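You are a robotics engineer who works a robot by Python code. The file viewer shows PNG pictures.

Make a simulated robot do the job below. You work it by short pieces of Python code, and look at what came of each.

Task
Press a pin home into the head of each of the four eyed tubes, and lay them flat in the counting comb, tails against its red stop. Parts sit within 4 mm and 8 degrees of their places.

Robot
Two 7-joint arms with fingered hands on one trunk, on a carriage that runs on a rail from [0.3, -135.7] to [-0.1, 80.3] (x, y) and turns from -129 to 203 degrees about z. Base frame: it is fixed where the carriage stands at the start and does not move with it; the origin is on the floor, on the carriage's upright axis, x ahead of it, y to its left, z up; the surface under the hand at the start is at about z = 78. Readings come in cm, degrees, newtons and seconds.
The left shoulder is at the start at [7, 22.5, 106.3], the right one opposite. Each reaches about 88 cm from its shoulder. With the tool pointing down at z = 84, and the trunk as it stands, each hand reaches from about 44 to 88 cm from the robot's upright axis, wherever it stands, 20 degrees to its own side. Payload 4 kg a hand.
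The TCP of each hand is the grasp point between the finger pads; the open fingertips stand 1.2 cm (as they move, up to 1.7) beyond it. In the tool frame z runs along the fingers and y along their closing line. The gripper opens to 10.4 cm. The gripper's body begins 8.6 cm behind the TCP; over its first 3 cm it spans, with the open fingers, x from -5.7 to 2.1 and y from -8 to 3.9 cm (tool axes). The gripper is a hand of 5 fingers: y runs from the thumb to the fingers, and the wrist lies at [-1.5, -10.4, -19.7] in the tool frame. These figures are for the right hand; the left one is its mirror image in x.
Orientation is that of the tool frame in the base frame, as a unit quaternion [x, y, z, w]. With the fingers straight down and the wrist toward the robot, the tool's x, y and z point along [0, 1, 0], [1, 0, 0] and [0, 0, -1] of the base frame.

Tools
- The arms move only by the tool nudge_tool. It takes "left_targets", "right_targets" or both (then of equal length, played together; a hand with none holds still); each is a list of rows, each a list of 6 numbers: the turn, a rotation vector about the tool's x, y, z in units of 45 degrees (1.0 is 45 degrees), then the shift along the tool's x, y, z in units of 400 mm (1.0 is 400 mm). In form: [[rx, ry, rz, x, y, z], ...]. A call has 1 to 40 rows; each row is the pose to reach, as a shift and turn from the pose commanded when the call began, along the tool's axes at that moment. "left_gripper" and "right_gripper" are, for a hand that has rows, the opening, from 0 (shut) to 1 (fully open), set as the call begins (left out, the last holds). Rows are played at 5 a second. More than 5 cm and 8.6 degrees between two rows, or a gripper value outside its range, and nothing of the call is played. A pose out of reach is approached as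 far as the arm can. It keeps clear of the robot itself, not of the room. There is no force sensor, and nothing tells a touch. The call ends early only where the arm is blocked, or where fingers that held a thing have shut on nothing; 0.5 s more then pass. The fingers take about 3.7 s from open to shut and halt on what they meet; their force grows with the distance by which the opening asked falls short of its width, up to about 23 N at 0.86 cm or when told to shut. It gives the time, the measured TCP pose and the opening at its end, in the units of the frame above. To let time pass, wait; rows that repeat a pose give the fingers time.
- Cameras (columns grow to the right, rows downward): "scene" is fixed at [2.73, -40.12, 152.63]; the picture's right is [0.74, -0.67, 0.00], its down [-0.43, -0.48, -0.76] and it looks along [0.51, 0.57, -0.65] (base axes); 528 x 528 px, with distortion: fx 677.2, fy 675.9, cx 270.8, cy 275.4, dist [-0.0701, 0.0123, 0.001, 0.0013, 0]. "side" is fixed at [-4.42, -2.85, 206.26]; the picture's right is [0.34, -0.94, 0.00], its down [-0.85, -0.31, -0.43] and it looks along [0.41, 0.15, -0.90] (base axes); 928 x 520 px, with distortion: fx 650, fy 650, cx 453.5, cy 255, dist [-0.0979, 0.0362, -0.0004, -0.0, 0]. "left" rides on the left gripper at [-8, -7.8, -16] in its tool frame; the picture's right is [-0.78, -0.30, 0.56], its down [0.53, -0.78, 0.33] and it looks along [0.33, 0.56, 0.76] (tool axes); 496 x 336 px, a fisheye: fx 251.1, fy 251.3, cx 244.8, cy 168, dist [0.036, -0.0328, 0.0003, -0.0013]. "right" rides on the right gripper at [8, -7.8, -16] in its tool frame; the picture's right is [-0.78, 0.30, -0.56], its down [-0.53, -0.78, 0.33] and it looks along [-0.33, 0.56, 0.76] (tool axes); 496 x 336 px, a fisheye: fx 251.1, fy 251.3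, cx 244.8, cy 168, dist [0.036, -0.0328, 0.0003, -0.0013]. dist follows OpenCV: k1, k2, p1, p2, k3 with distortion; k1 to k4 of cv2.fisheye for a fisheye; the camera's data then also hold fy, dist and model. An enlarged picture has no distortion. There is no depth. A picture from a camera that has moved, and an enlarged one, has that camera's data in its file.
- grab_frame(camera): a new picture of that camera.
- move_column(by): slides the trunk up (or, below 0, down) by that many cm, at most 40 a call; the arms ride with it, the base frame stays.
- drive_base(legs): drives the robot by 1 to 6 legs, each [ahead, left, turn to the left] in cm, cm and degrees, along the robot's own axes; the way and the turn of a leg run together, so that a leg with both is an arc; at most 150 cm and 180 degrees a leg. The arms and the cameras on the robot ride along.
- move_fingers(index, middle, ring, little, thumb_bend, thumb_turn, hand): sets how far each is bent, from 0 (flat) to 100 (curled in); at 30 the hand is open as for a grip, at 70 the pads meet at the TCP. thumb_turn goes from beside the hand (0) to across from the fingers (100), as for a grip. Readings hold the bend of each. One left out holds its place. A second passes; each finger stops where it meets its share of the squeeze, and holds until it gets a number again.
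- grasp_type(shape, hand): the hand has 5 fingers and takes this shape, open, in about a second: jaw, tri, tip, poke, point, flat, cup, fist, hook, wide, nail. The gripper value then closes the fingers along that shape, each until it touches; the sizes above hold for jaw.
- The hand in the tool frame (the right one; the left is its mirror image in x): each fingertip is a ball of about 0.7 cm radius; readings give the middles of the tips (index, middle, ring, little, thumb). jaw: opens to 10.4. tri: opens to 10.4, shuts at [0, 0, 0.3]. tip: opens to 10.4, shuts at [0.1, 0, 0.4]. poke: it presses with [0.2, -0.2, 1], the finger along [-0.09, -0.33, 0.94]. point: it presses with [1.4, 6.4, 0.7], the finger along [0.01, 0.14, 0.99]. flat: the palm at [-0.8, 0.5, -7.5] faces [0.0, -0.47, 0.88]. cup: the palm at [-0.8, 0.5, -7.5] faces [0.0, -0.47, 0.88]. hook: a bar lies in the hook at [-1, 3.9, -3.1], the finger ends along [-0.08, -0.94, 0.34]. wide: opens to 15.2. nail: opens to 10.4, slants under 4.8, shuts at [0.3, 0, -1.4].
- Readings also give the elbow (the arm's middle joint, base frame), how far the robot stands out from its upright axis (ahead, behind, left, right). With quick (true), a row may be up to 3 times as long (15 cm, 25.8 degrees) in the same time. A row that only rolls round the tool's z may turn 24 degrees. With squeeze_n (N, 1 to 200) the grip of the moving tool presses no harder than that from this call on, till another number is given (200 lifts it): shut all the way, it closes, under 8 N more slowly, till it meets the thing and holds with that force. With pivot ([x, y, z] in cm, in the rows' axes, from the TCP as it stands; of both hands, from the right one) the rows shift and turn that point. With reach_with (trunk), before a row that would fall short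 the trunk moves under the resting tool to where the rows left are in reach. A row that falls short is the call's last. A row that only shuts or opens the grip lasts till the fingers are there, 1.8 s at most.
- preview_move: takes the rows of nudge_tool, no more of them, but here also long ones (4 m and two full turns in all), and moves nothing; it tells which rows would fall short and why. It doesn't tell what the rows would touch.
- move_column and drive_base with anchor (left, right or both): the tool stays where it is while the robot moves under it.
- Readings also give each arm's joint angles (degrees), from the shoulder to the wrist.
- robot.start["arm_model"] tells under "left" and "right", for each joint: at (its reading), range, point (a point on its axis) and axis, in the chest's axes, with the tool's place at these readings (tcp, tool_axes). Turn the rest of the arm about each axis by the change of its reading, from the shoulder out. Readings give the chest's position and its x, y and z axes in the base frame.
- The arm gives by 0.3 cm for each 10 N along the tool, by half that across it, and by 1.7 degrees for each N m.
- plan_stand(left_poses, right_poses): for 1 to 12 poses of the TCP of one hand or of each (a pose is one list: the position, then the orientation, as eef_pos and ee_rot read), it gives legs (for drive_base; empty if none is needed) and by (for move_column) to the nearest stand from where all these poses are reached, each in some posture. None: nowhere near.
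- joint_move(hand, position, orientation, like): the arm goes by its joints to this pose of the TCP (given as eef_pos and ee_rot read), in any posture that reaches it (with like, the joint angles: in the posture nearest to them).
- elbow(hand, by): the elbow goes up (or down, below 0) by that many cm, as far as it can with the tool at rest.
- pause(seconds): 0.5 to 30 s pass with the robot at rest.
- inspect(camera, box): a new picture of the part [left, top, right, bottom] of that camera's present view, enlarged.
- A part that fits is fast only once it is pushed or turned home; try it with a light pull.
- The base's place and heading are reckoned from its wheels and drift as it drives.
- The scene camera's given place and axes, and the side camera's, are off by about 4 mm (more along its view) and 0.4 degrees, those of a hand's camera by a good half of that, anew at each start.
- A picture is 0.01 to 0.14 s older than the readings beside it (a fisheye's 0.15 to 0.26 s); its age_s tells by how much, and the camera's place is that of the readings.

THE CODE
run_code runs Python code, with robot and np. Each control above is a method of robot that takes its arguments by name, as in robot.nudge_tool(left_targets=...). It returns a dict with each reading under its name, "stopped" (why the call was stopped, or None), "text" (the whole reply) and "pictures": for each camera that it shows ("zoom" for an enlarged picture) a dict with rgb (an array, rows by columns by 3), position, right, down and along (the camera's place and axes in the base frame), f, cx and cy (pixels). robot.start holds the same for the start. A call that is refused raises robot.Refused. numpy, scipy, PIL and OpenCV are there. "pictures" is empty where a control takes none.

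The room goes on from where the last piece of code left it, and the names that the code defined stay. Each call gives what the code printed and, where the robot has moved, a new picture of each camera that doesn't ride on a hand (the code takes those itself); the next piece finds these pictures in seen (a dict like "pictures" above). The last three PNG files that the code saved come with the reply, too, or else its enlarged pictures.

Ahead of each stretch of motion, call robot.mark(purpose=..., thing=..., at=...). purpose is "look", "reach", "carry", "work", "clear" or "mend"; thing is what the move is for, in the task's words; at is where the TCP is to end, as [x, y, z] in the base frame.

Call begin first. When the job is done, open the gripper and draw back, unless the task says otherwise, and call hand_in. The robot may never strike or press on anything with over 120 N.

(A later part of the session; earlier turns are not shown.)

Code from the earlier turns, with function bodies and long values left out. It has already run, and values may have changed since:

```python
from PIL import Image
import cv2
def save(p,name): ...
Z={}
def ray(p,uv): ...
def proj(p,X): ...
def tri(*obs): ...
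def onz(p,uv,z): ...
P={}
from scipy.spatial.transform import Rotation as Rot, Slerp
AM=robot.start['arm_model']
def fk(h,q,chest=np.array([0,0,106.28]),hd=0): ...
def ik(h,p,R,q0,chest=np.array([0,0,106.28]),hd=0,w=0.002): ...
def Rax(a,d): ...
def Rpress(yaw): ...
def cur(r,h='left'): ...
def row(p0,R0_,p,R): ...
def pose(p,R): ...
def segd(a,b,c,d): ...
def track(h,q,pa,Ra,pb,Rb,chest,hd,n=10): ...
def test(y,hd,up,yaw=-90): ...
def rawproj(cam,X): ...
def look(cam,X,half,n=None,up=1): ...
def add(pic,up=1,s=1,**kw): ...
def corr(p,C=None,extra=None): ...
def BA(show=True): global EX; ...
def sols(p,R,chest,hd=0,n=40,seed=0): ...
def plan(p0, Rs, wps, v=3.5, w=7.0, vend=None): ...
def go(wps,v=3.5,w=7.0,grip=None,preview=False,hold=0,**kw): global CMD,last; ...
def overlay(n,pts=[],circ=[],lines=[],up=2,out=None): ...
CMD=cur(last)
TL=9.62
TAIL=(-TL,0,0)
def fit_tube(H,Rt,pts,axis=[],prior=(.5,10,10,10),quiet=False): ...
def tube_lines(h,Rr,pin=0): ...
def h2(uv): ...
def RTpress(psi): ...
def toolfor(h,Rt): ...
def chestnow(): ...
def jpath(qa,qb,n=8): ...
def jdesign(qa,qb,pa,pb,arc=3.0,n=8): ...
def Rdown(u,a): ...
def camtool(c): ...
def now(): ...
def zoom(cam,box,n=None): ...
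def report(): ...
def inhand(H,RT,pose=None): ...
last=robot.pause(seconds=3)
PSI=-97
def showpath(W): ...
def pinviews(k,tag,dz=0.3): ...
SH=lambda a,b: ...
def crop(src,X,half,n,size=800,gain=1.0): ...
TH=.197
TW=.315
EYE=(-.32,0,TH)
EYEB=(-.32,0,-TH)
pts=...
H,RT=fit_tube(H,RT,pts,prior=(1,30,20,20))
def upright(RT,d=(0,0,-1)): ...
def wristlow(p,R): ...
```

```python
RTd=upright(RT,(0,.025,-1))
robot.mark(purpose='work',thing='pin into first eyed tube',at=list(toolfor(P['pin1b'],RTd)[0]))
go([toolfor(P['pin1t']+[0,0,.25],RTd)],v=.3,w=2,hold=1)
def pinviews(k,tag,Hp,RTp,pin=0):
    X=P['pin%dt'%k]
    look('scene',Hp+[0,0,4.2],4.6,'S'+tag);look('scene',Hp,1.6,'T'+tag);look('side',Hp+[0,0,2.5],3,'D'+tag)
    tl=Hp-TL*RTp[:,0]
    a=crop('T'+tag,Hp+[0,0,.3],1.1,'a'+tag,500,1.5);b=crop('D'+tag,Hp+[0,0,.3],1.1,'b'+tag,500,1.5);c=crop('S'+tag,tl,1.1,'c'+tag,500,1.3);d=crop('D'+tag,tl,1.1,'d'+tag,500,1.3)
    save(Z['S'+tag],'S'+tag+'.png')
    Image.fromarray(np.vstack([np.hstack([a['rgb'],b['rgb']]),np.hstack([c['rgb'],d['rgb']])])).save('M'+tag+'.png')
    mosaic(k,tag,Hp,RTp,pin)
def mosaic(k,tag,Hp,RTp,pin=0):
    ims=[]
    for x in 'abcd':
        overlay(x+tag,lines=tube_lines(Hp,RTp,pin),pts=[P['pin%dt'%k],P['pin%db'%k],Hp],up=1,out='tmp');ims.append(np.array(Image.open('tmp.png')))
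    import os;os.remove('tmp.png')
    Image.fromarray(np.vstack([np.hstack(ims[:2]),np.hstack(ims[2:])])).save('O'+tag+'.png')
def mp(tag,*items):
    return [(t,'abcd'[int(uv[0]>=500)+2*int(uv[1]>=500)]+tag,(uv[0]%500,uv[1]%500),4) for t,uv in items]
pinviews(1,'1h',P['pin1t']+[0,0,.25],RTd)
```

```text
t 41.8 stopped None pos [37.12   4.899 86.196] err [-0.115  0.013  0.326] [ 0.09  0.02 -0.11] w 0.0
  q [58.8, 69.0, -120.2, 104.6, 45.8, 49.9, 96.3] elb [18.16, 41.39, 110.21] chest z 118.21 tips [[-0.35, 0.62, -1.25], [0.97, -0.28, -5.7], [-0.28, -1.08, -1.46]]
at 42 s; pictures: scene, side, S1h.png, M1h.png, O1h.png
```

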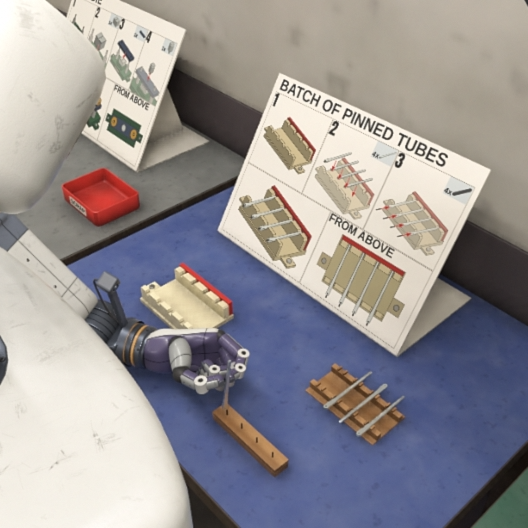

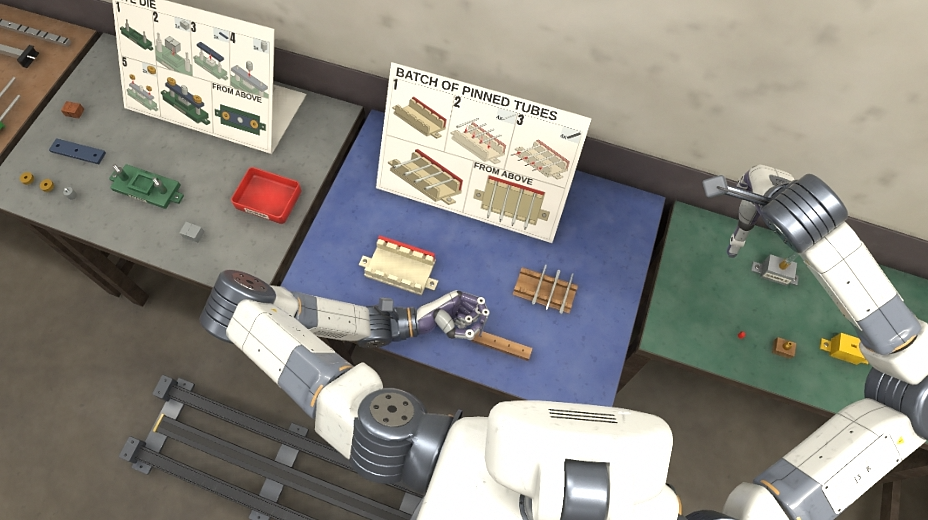

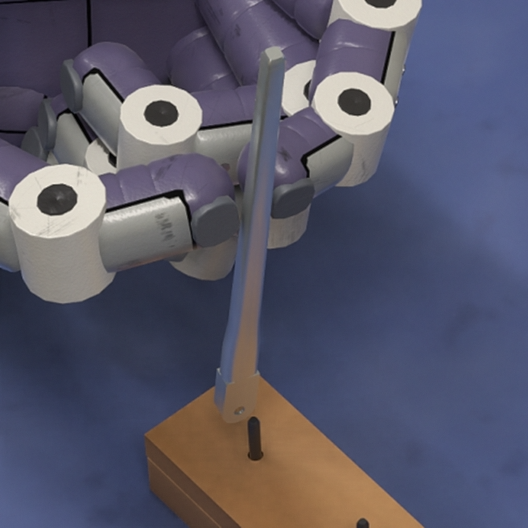

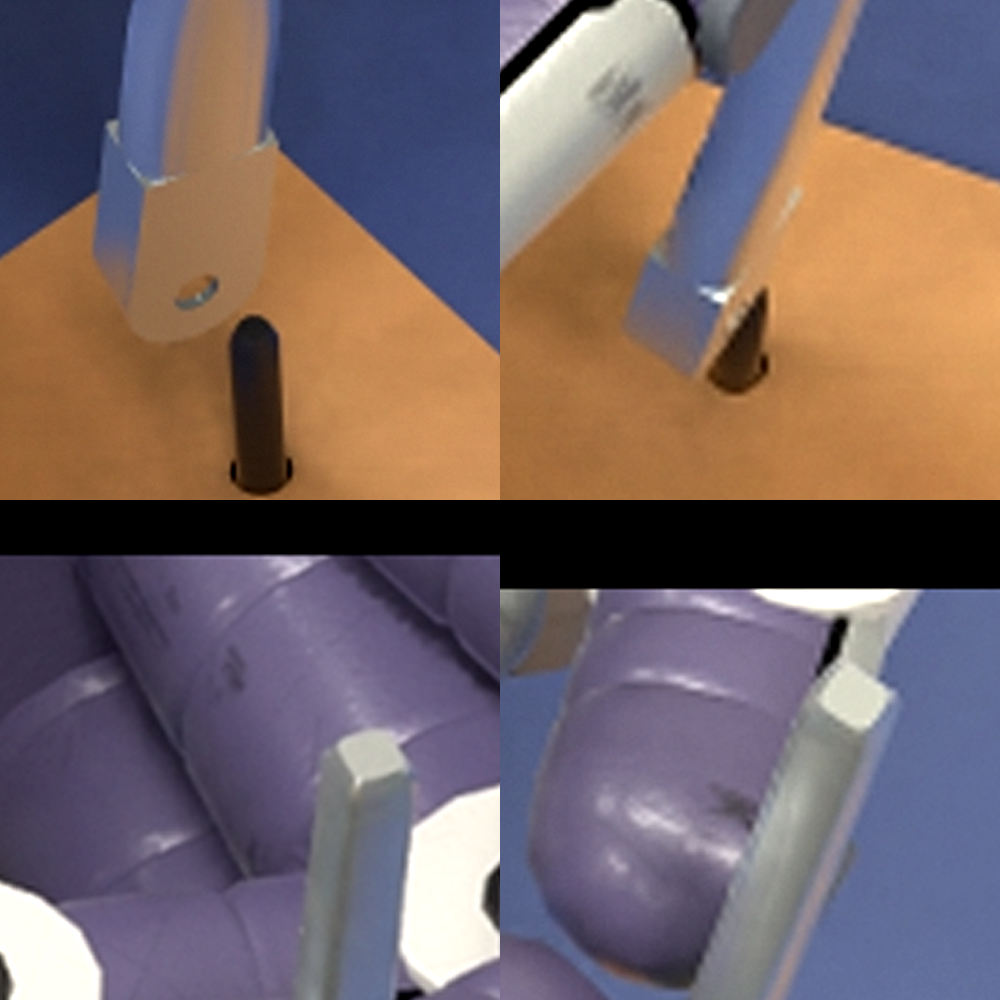

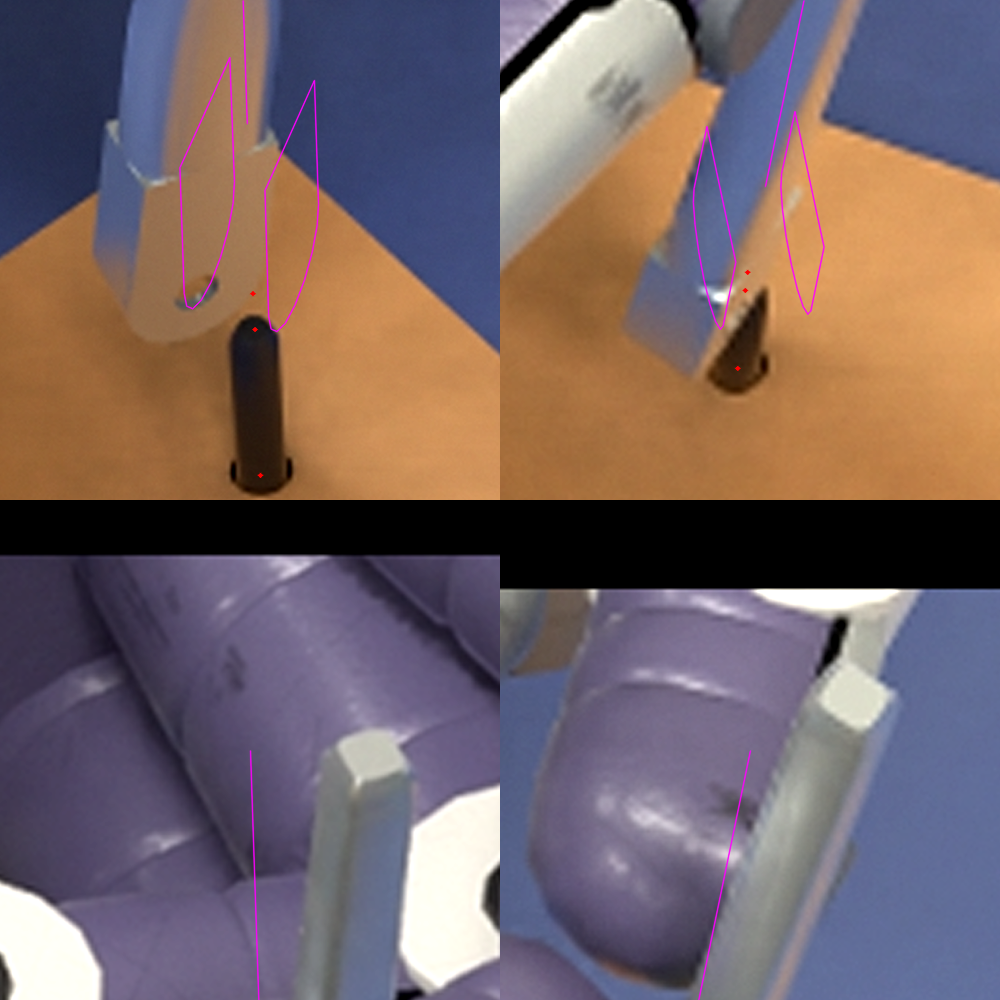

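```python
H,RT=fit_tube(P['pin1t']+[0,0,.25],RTpress(PSI),mp('1h',(SH(1,1),(108,121)),(SH(1,-1),(146,186)),(SH(-1,-1),(278,143)),(EYEB,(197,292)),(SH(1,1),(649,255)),(SH(1,-1),(724,304)),(SH(-1,-1),(803,191)),(TAIL,(371,756)),(TAIL,(855,696))),prior=(1,30,20,20))
HT,RTT=inhand(H,RT);print(H-P['pin1t'])
p,R=CMD;X=p+R@[-.3,-.3,-1]
look('side',X,2,'tmpD');crop('tmpD',X,2,'pinchD',900);look('scene',X,2,'pinchS',2);look('left',X,2.5,'pinchL',2)
```

```text
res [-0.1  0.3 -0.   0.7 -0.4  0.   0.  -0.2  0.2 -0.7  0.2 -0.5 -0.3  0.3  0.1 -0.6  0.1  0.5] sd [0.01 0.01 0.02 1.27 0.12 0.11]
mouth [36.639  6.03  80.873] axis [-0.073  0.08  -0.994] top [0.244 0.968 0.06 ] tail [37.346  5.261 90.436]
in hand: mouth [ 5.012 -0.531 -1.112] axis [ 0.996 -0.038 -0.083] top [-0.079  0.086 -0.993] at x=0 [ 0.    -0.339 -0.697]
[-0.31   0.172  0.28 ]
at 42 s; pictures: pinchD.png, pinchS.png, pinchL.png
```

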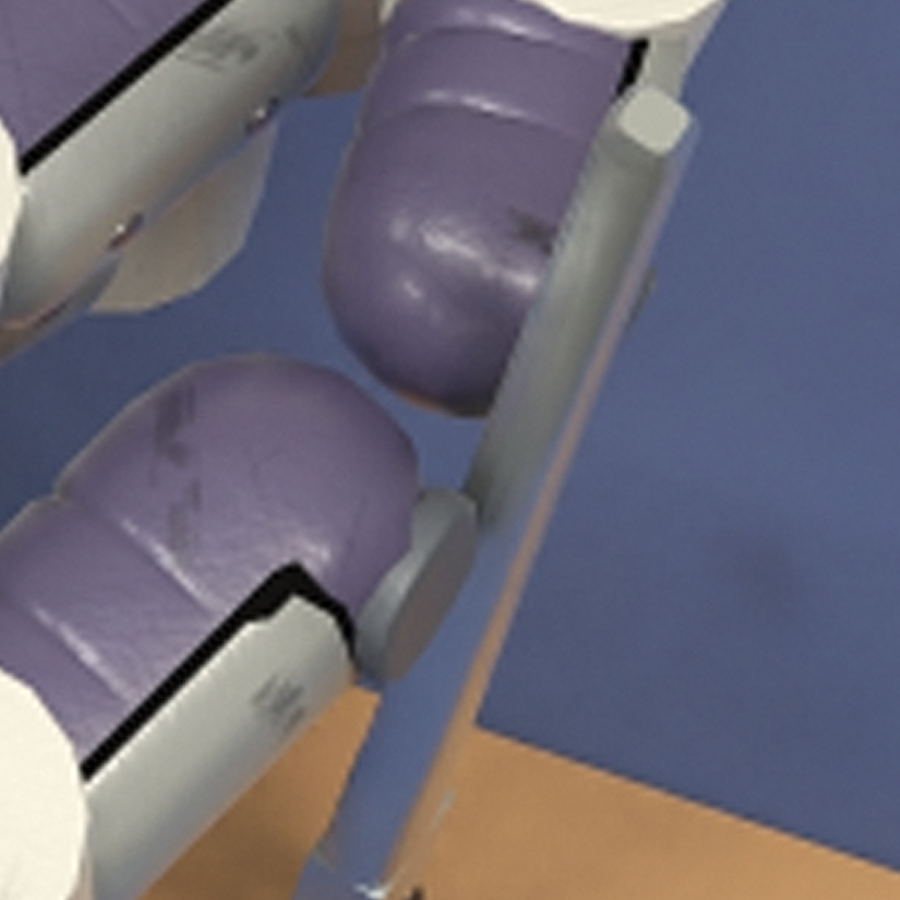

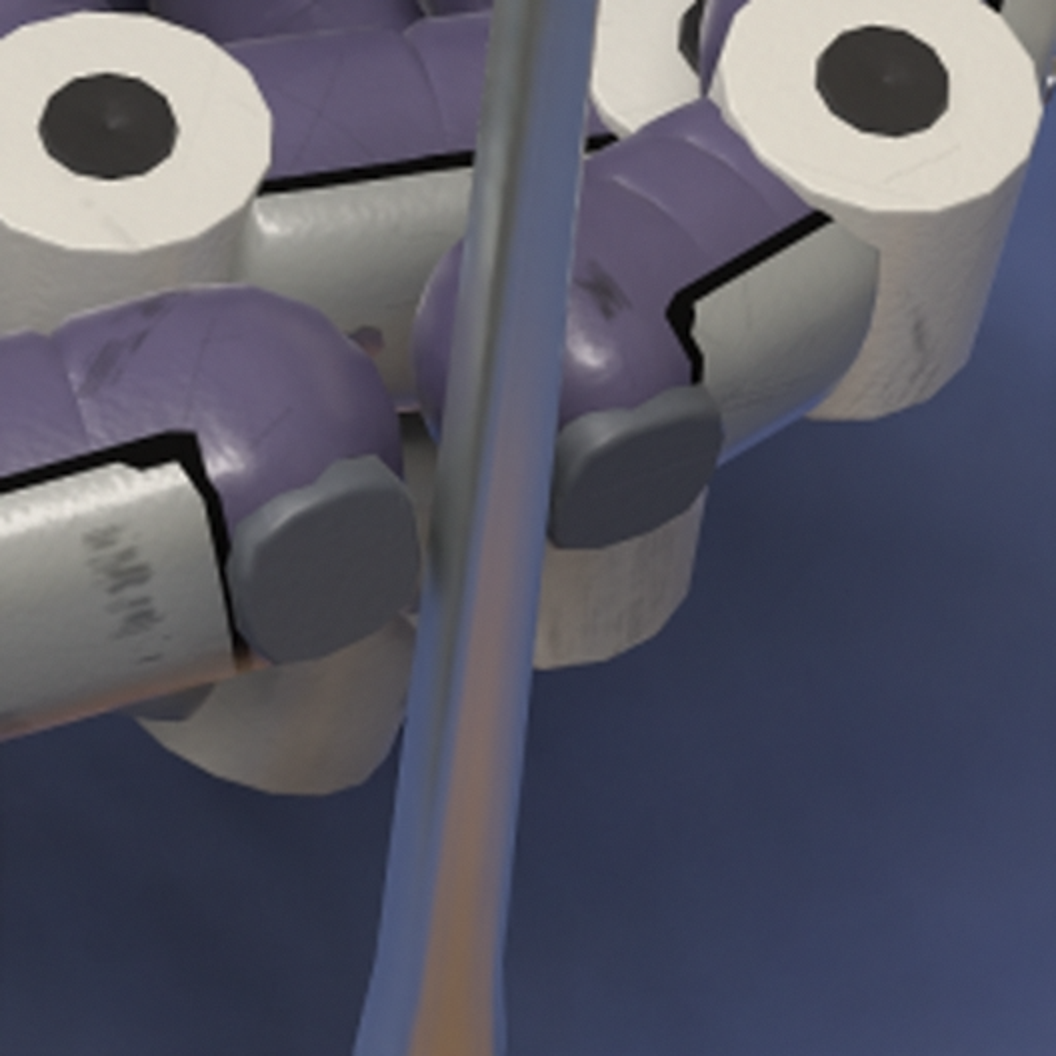

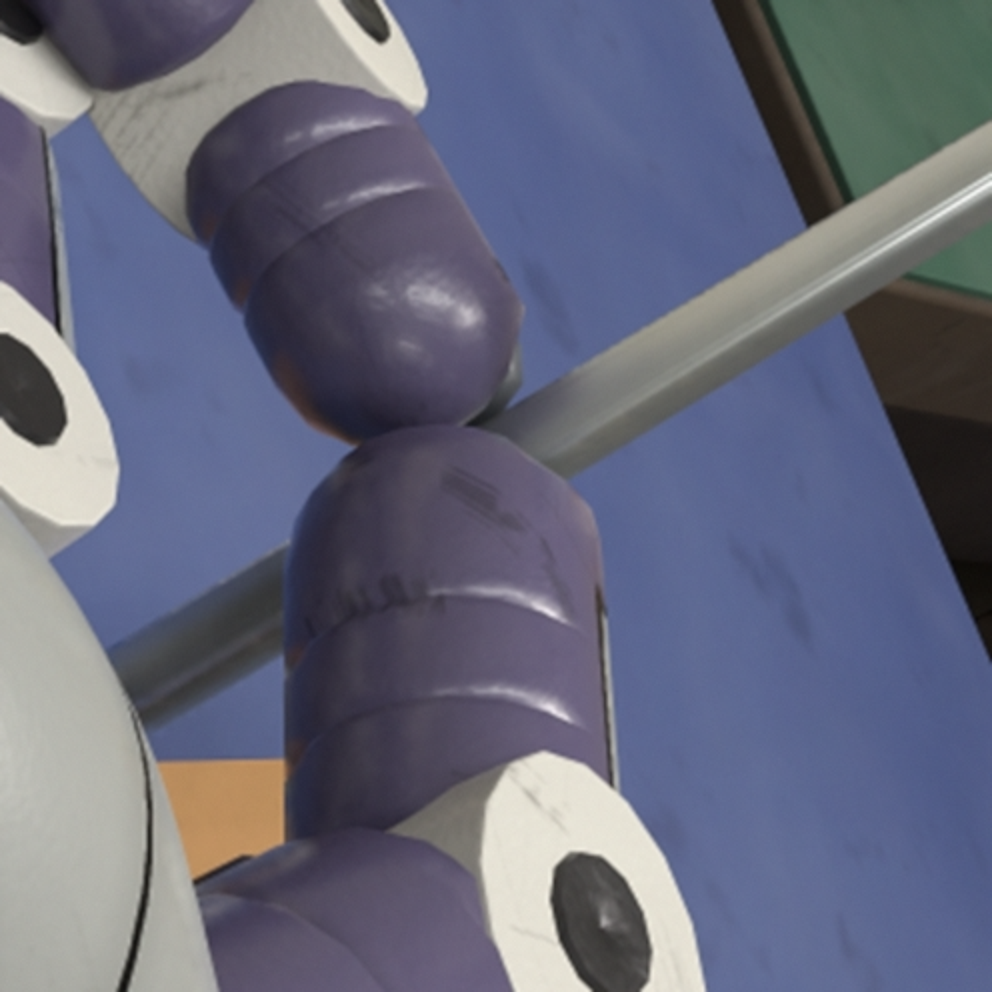

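```python
Hn=P['pin1t']+[0,0,.2]
go([(CMD[0]+Hn-H,CMD[1])],v=.2,hold=1)
pinviews(1,'1i',Hn,RT)
```

```text
t 42.6 stopped None pos [37.475  4.645 86.027] err [-0.07  -0.069  0.237] [ 0.07 -0.06 -0.13] w 0.0
  q [58.7, 68.4, -119.9, 104.1, 46.0, 49.9, 96.4] elb [18.48, 41.54, 110.09] chest z 118.21 tips [[-0.35, 0.62, -1.25], [0.97, -0.28, -5.7], [-0.28, -1.08, -1.46]]
at 43 s; pictures: scene, side, S1i.png, M1i.png, O1i.png
```

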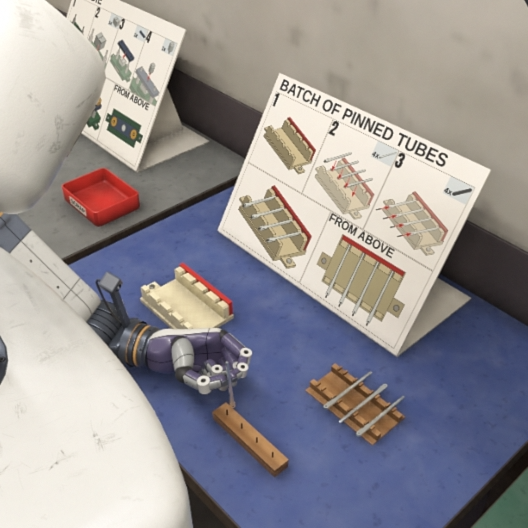

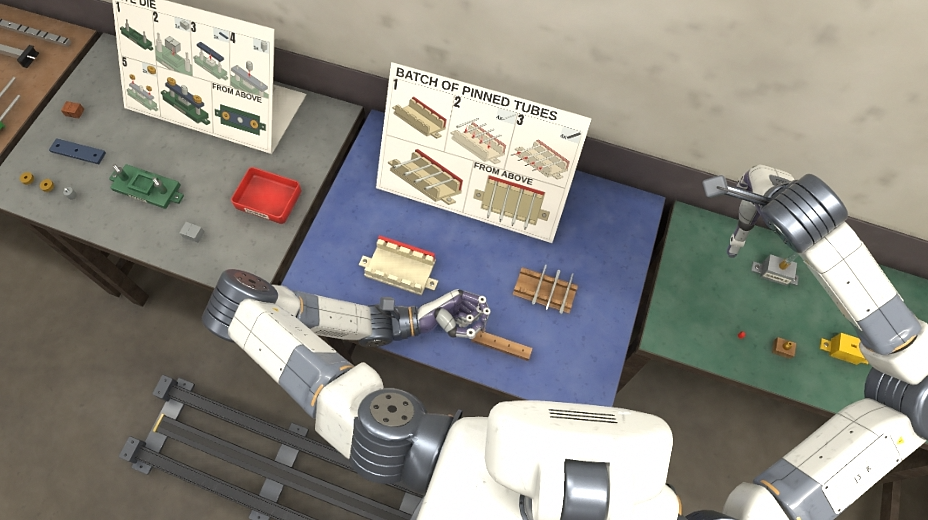

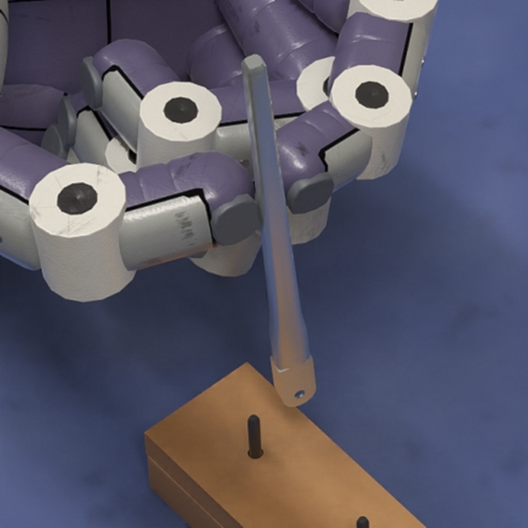

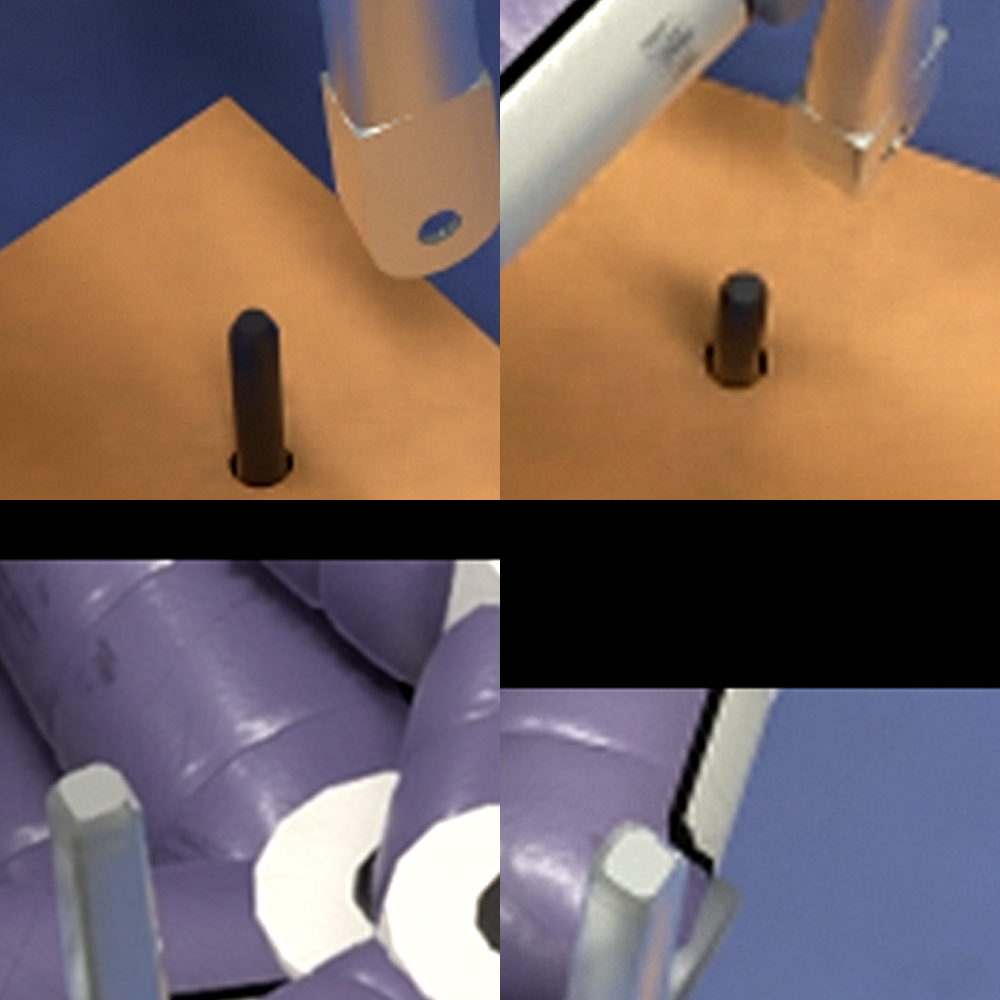

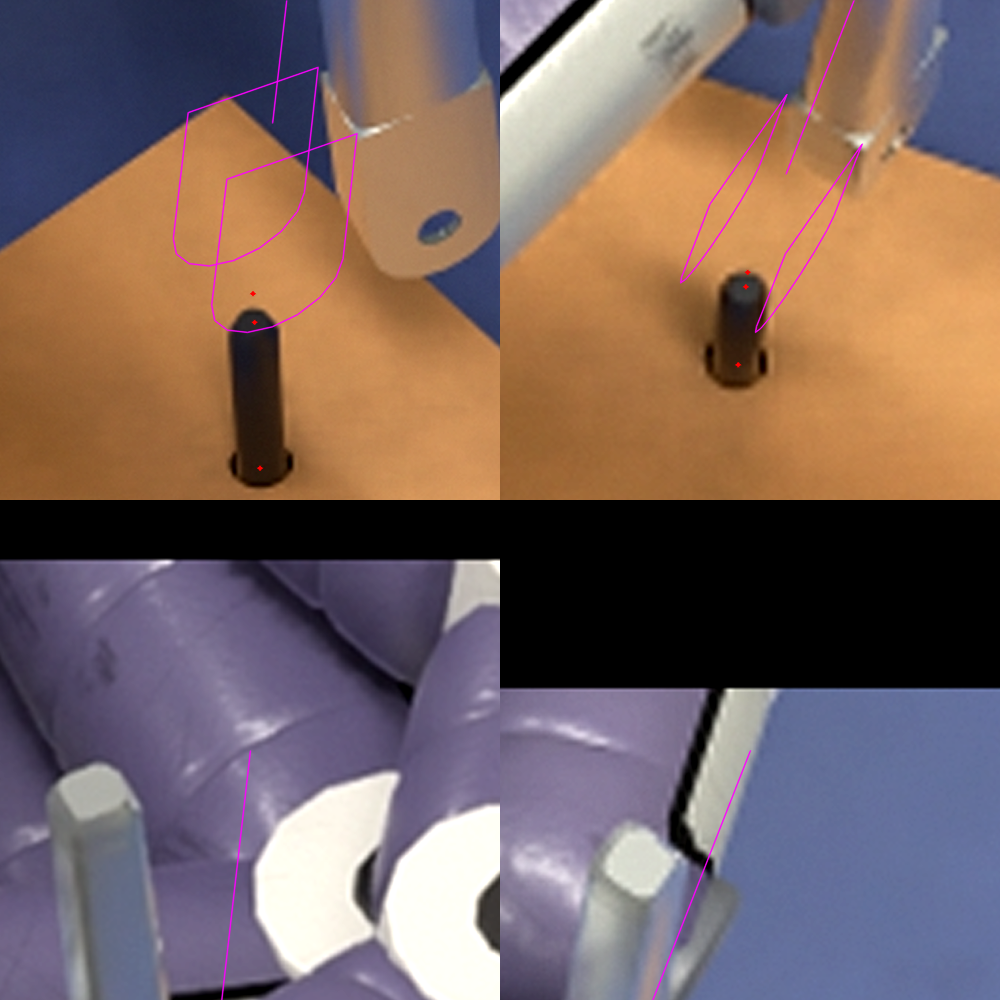

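```python
def film(n,dt=0.5,X=None,half=4.6):
    global last
    ims=[]
    for i in range(n):
        last=robot.pause(seconds=dt);print(last['t'],last['left_fingertips'][0],last['left_fingertips'][4])
        ims.append(look('scene',X,half)['rgb'][:,150:400])
    Image.fromarray(np.hstack(ims)).save('film.png')
film(4,0.5,P['pin1t']+[0,0,4.4])
```

```text
43.1 [-0.35, 0.62, -1.25] [-0.28, -1.08, -1.46]
43.6 [-0.35, 0.62, -1.25] [-0.28, -1.08, -1.46]
44.1 [-0.35, 0.62, -1.25] [-0.28, -1.08, -1.46]
44.6 [-0.47, 0.53, -1.3] [-0.28, -1.08, -1.46]
at 45 s; pictures: scene, side, film.png
```

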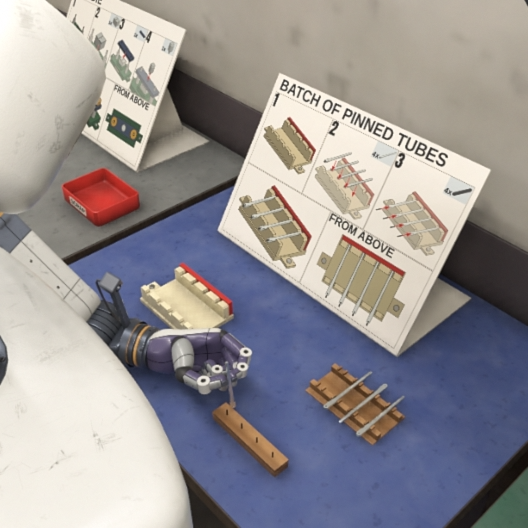

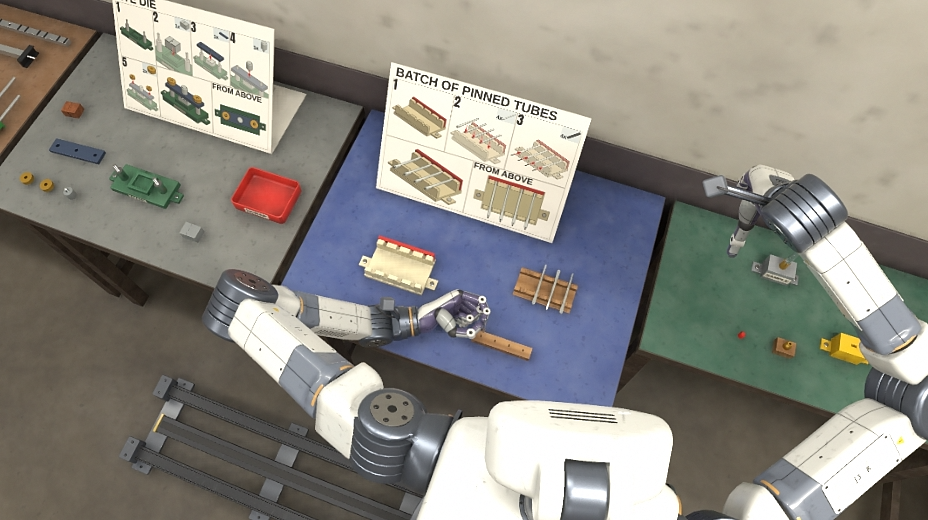

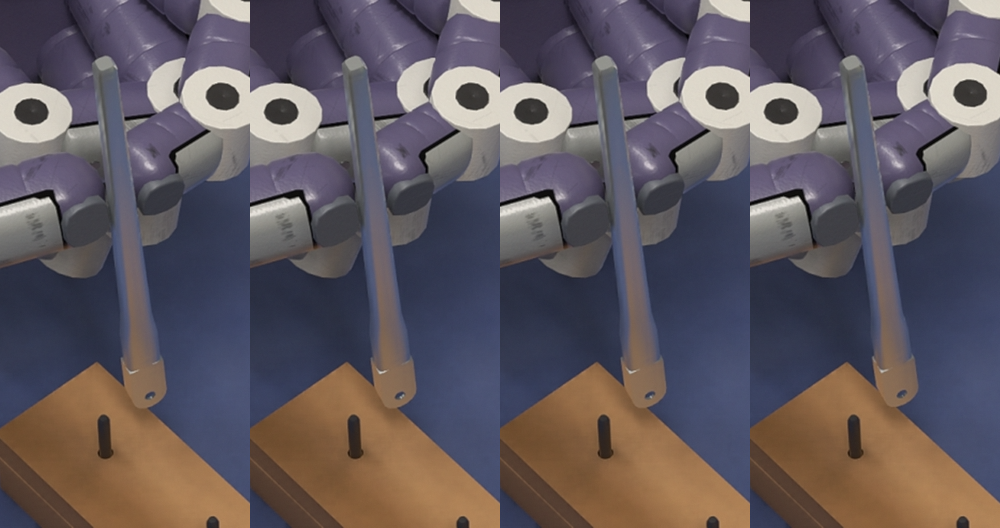

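```python
H,RT=fit_tube(Hn,RT,mp('1i',(SH(1,1),(322,73)),(SH(1,-1),(358,140)),(SH(-1,-1),(492,82)),(EYEB,(440,226)),(SH(1,1),(787,96)),(SH(1,-1),(866,152)),(SH(-1,-1),(948,33)),(TAIL,(94,789)),(TAIL,(639,860))),prior=(1,30,20,20))
HT,RTT=inhand(H,RT)
pinviews(1,'1j',H,RT)
```

```text
res [-0.   0.1  0.2 -0.1 -0.6  0.2 -0.2  0.4  1.   0.2 -0.2 -1.1 -0.4  0.1 -0.1 -0.2  0.1  0.1] sd [0.01 0.01 0.02 1.25 0.13 0.1 ]
mouth [37.737  5.611 80.755] axis [ 0.076  0.024 -0.997] top [0.268 0.963 0.043] tail [37.008  5.382 90.344]
in hand: mouth [ 5.013  0.287 -0.992] axis [ 0.992  0.118 -0.05 ] top [-0.064  0.111 -0.992] at x=0 [ 0.    -0.311 -0.737]
at 45 s; pictures: S1j.png, M1j.png, O1j.png
```

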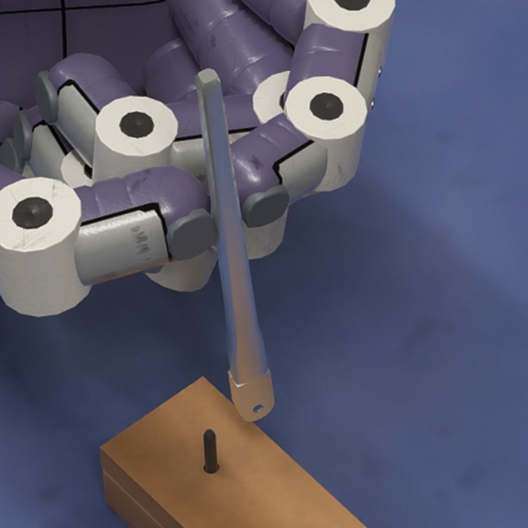

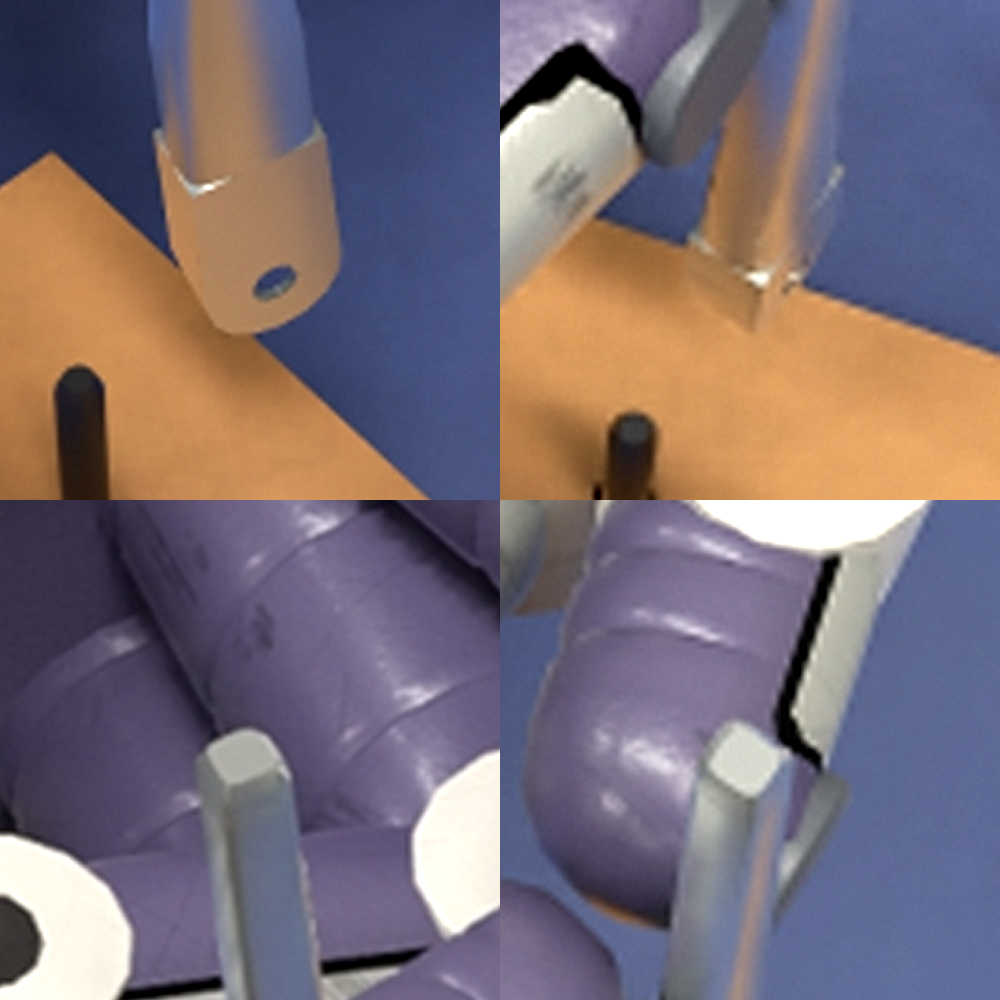

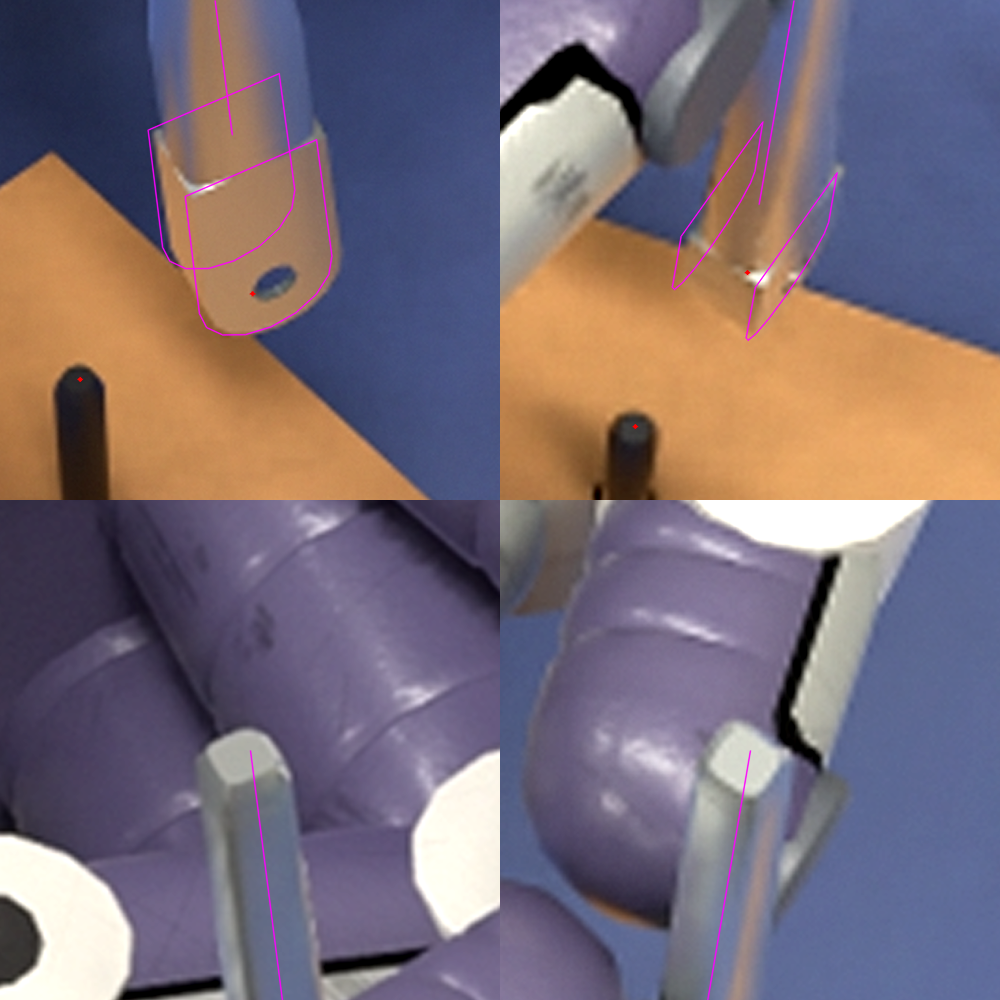

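```python
H,RT=fit_tube(H,RT,mp('1j',(SH(1,1),(154,131)),(SH(1,-1),(193,196)),(SH(-1,-1),(326,139)),(EYEB,(275,283)),(SH(1,1),(686,235)),(SH(1,-1),(764,286)),(SH(-1,-1),(845,171)),(TAIL,(242,755)),(TAIL,(744,757))),prior=(1,30,20,20))
HT,RTT=inhand(H,RT)
RTd=upright(RT,(.035,.03,-1));Hn=P['pin1t']+[0,0,.18]
p_,R_=toolfor(P['pin1b'],RTd);print(wristlow(p_,R_),'palm',p_+R_@[5.8,2,-9])
go([toolfor(Hn,RTd)],v=.2,w=1,hold=1)
pinviews(1,'1k',Hn,RTd)
```

```text
res [ 0.3  0.  -0.1  0.3 -0.6  0.  -0.1  0.4  0.6 -0.2 -0.3 -0.3 -0.2 -0.4 -0.2 -0.4  0.3  0.2] sd [0.01 0.01 0.02 1.24 0.11 0.1 ]
mouth [37.765  5.577 80.76 ] axis [ 0.083  0.019 -0.996] top [0.263 0.964 0.041] tail [36.965  5.391 90.345]
in hand: mouth [ 5.006  0.32  -0.963] axis [ 0.991  0.126 -0.047] top [-0.061  0.106 -0.992] at x=0 [ 0.    -0.317 -0.724]
(array([  58.,   68., -121.,  104.,   46.,   49.,   97.]), array([29.567, 26.027, 83.914]), array([-0.883, -0.467, -0.044]), np.float64(79.92689136026578)) palm [39.731 13.525 78.557]
t 46.3 stopped None pos [36.953  4.975 86.044] err [-0.02   0.033  0.246] [ 0.28 -0.09 -0.25] w 0.0
  q [59.7, 70.0, -120.7, 105.7, 45.2, 47.7, 98.7] elb [17.88, 41.8, 110.78] chest z 118.21 tips [[-0.46, 0.35, -1.41], [0.97, -0.28, -5.7], [-0.2, -1.14, -1.39]]
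at 46 s; pictures: scene, side, S1k.png, M1k.png, O1k.png
```

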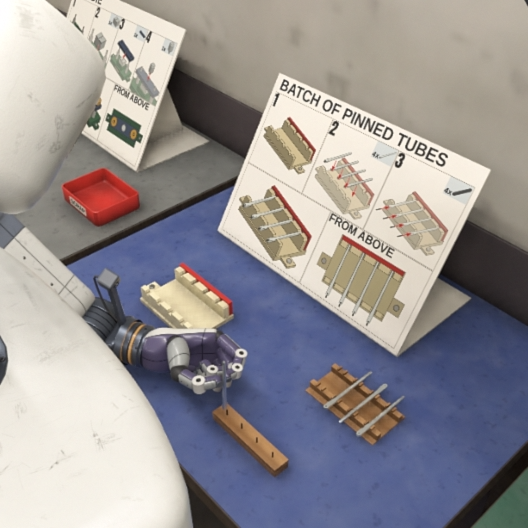

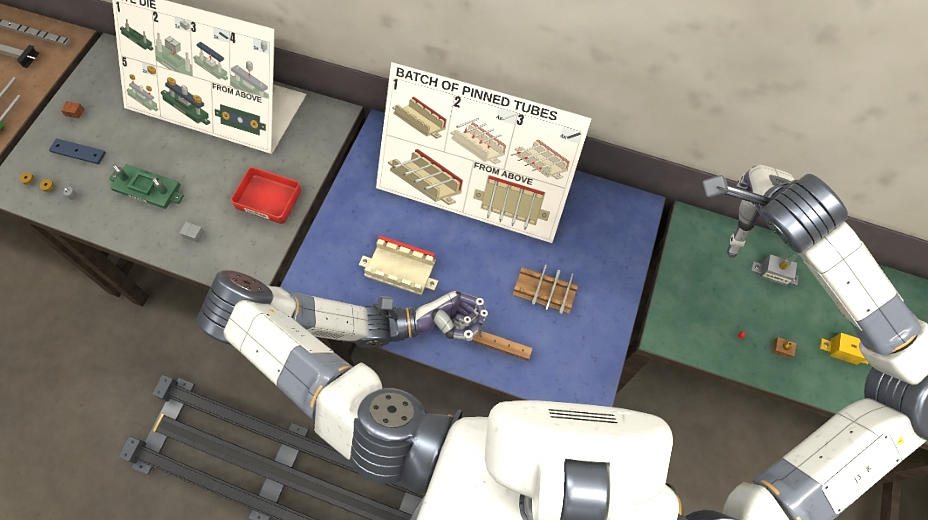

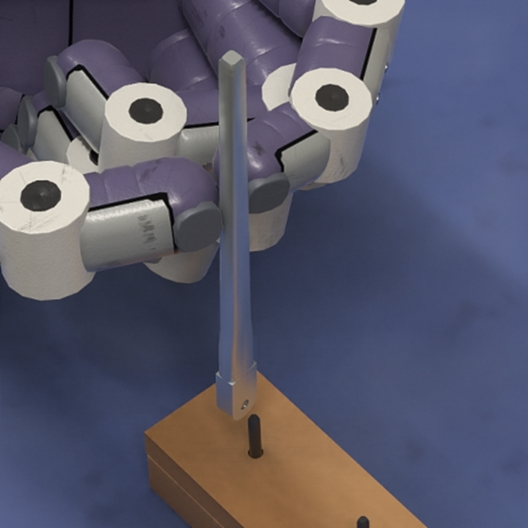

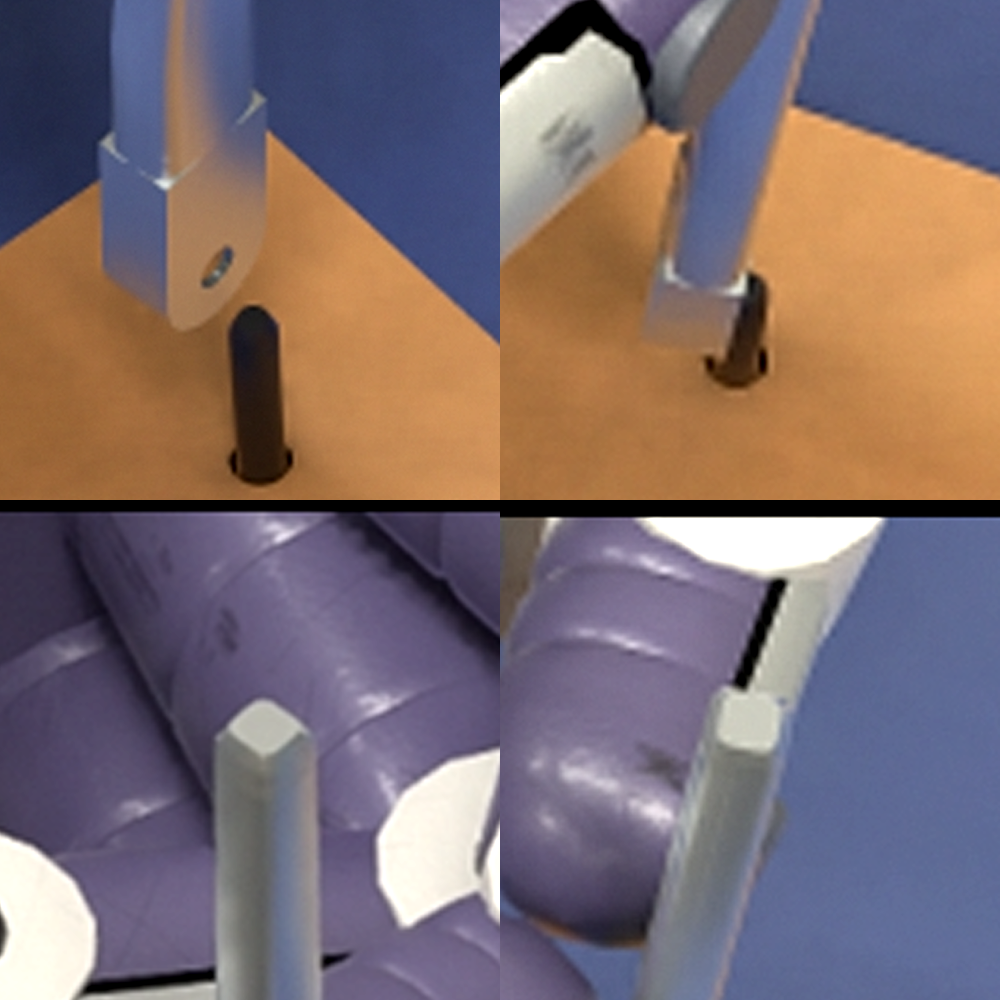

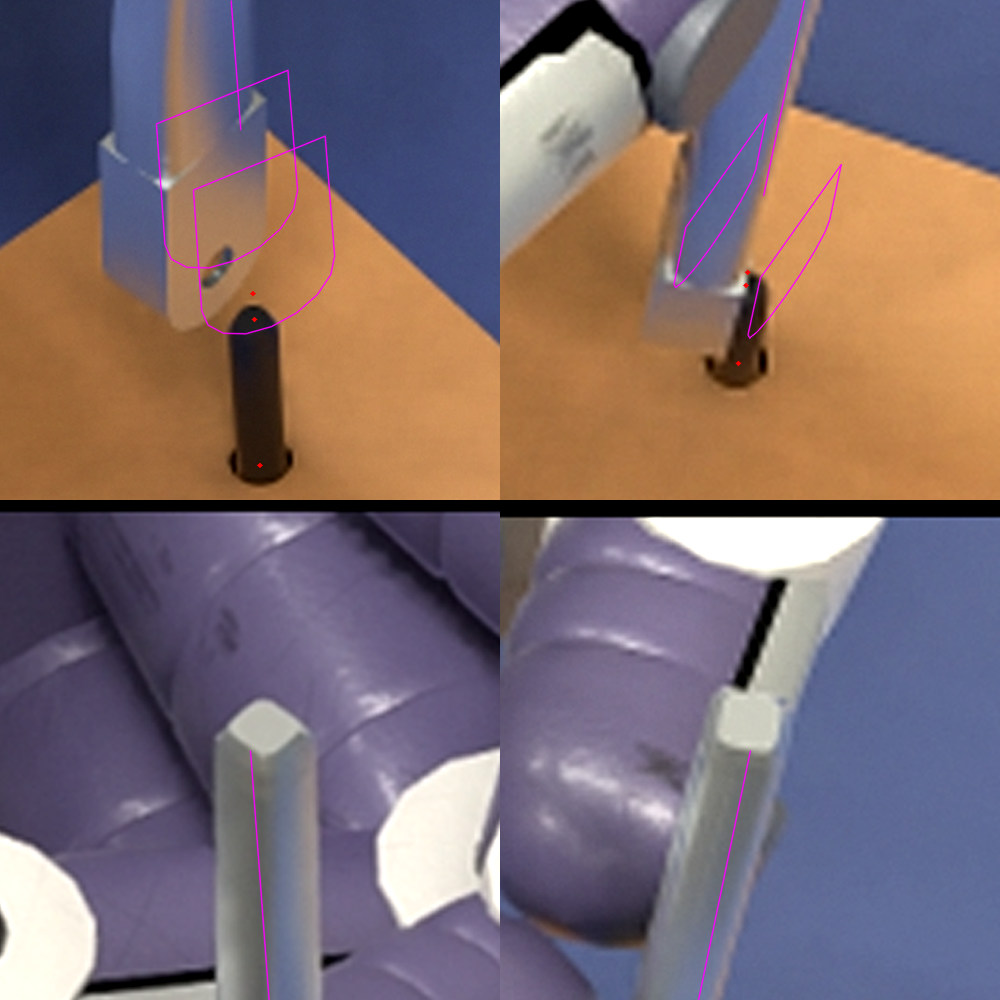

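```python
H,RT=fit_tube(H,RT,mp('1k',(SH(1,1),(100,144)),(SH(1,-1),(166,190)),(SH(-1,-1),(267,99)),(EYEB,(217,266)),(SH(1,1),(662,281)),(SH(1,-1),(743,293)),(TAIL,(264,727)),(TAIL,(748,723))),prior=(1,30,20,20))
HT,RTT=inhand(H,RT);print(H-P['pin1t'])
Hn=P['pin1t']+[0,0,.08]
go([(CMD[0]+Hn-H,CMD[1])],v=.25,hold=0)
pinviews(1,'1l',Hn,RT)
```

```text
res [ 0.1 -0.1  0.6  0.2 -0.9  0.3  0.2  0.4 -1.1 -0.9  0.9  0.3 -0.5 -0.4  0.6 -0. ] sd [0.01 0.02 0.02 1.61 0.15 0.1 ]
mouth [36.718  6.043 80.829] axis [ 0.001  0.046 -0.999] top [-0.168  0.985  0.045] tail [36.712  5.604 90.439]
in hand: mouth [ 4.973  0.058 -1.11 ] axis [ 0.994  0.09  -0.057] top [-0.026 -0.322 -0.947] at x=0 [ 0.    -0.391 -0.823]
[-0.231  0.186  0.237]
t 47.1 stopped None pos [37.234  4.827 85.79 ] err [0.03  0.071 0.149] [ 0.22 -0.19 -0.23] w 0.01
  q [59.4, 69.3, -120.5, 105.2, 45.6, 47.7, 98.5] elb [18.14, 41.64, 110.38] chest z 118.21 tips [[-0.63, 0.41, -1.53], [0.97, -0.28, -5.7], [-0.2, -1.14, -1.39]]
at 47 s; pictures: scene, side, S1l.png, M1l.png, O1l.png
```

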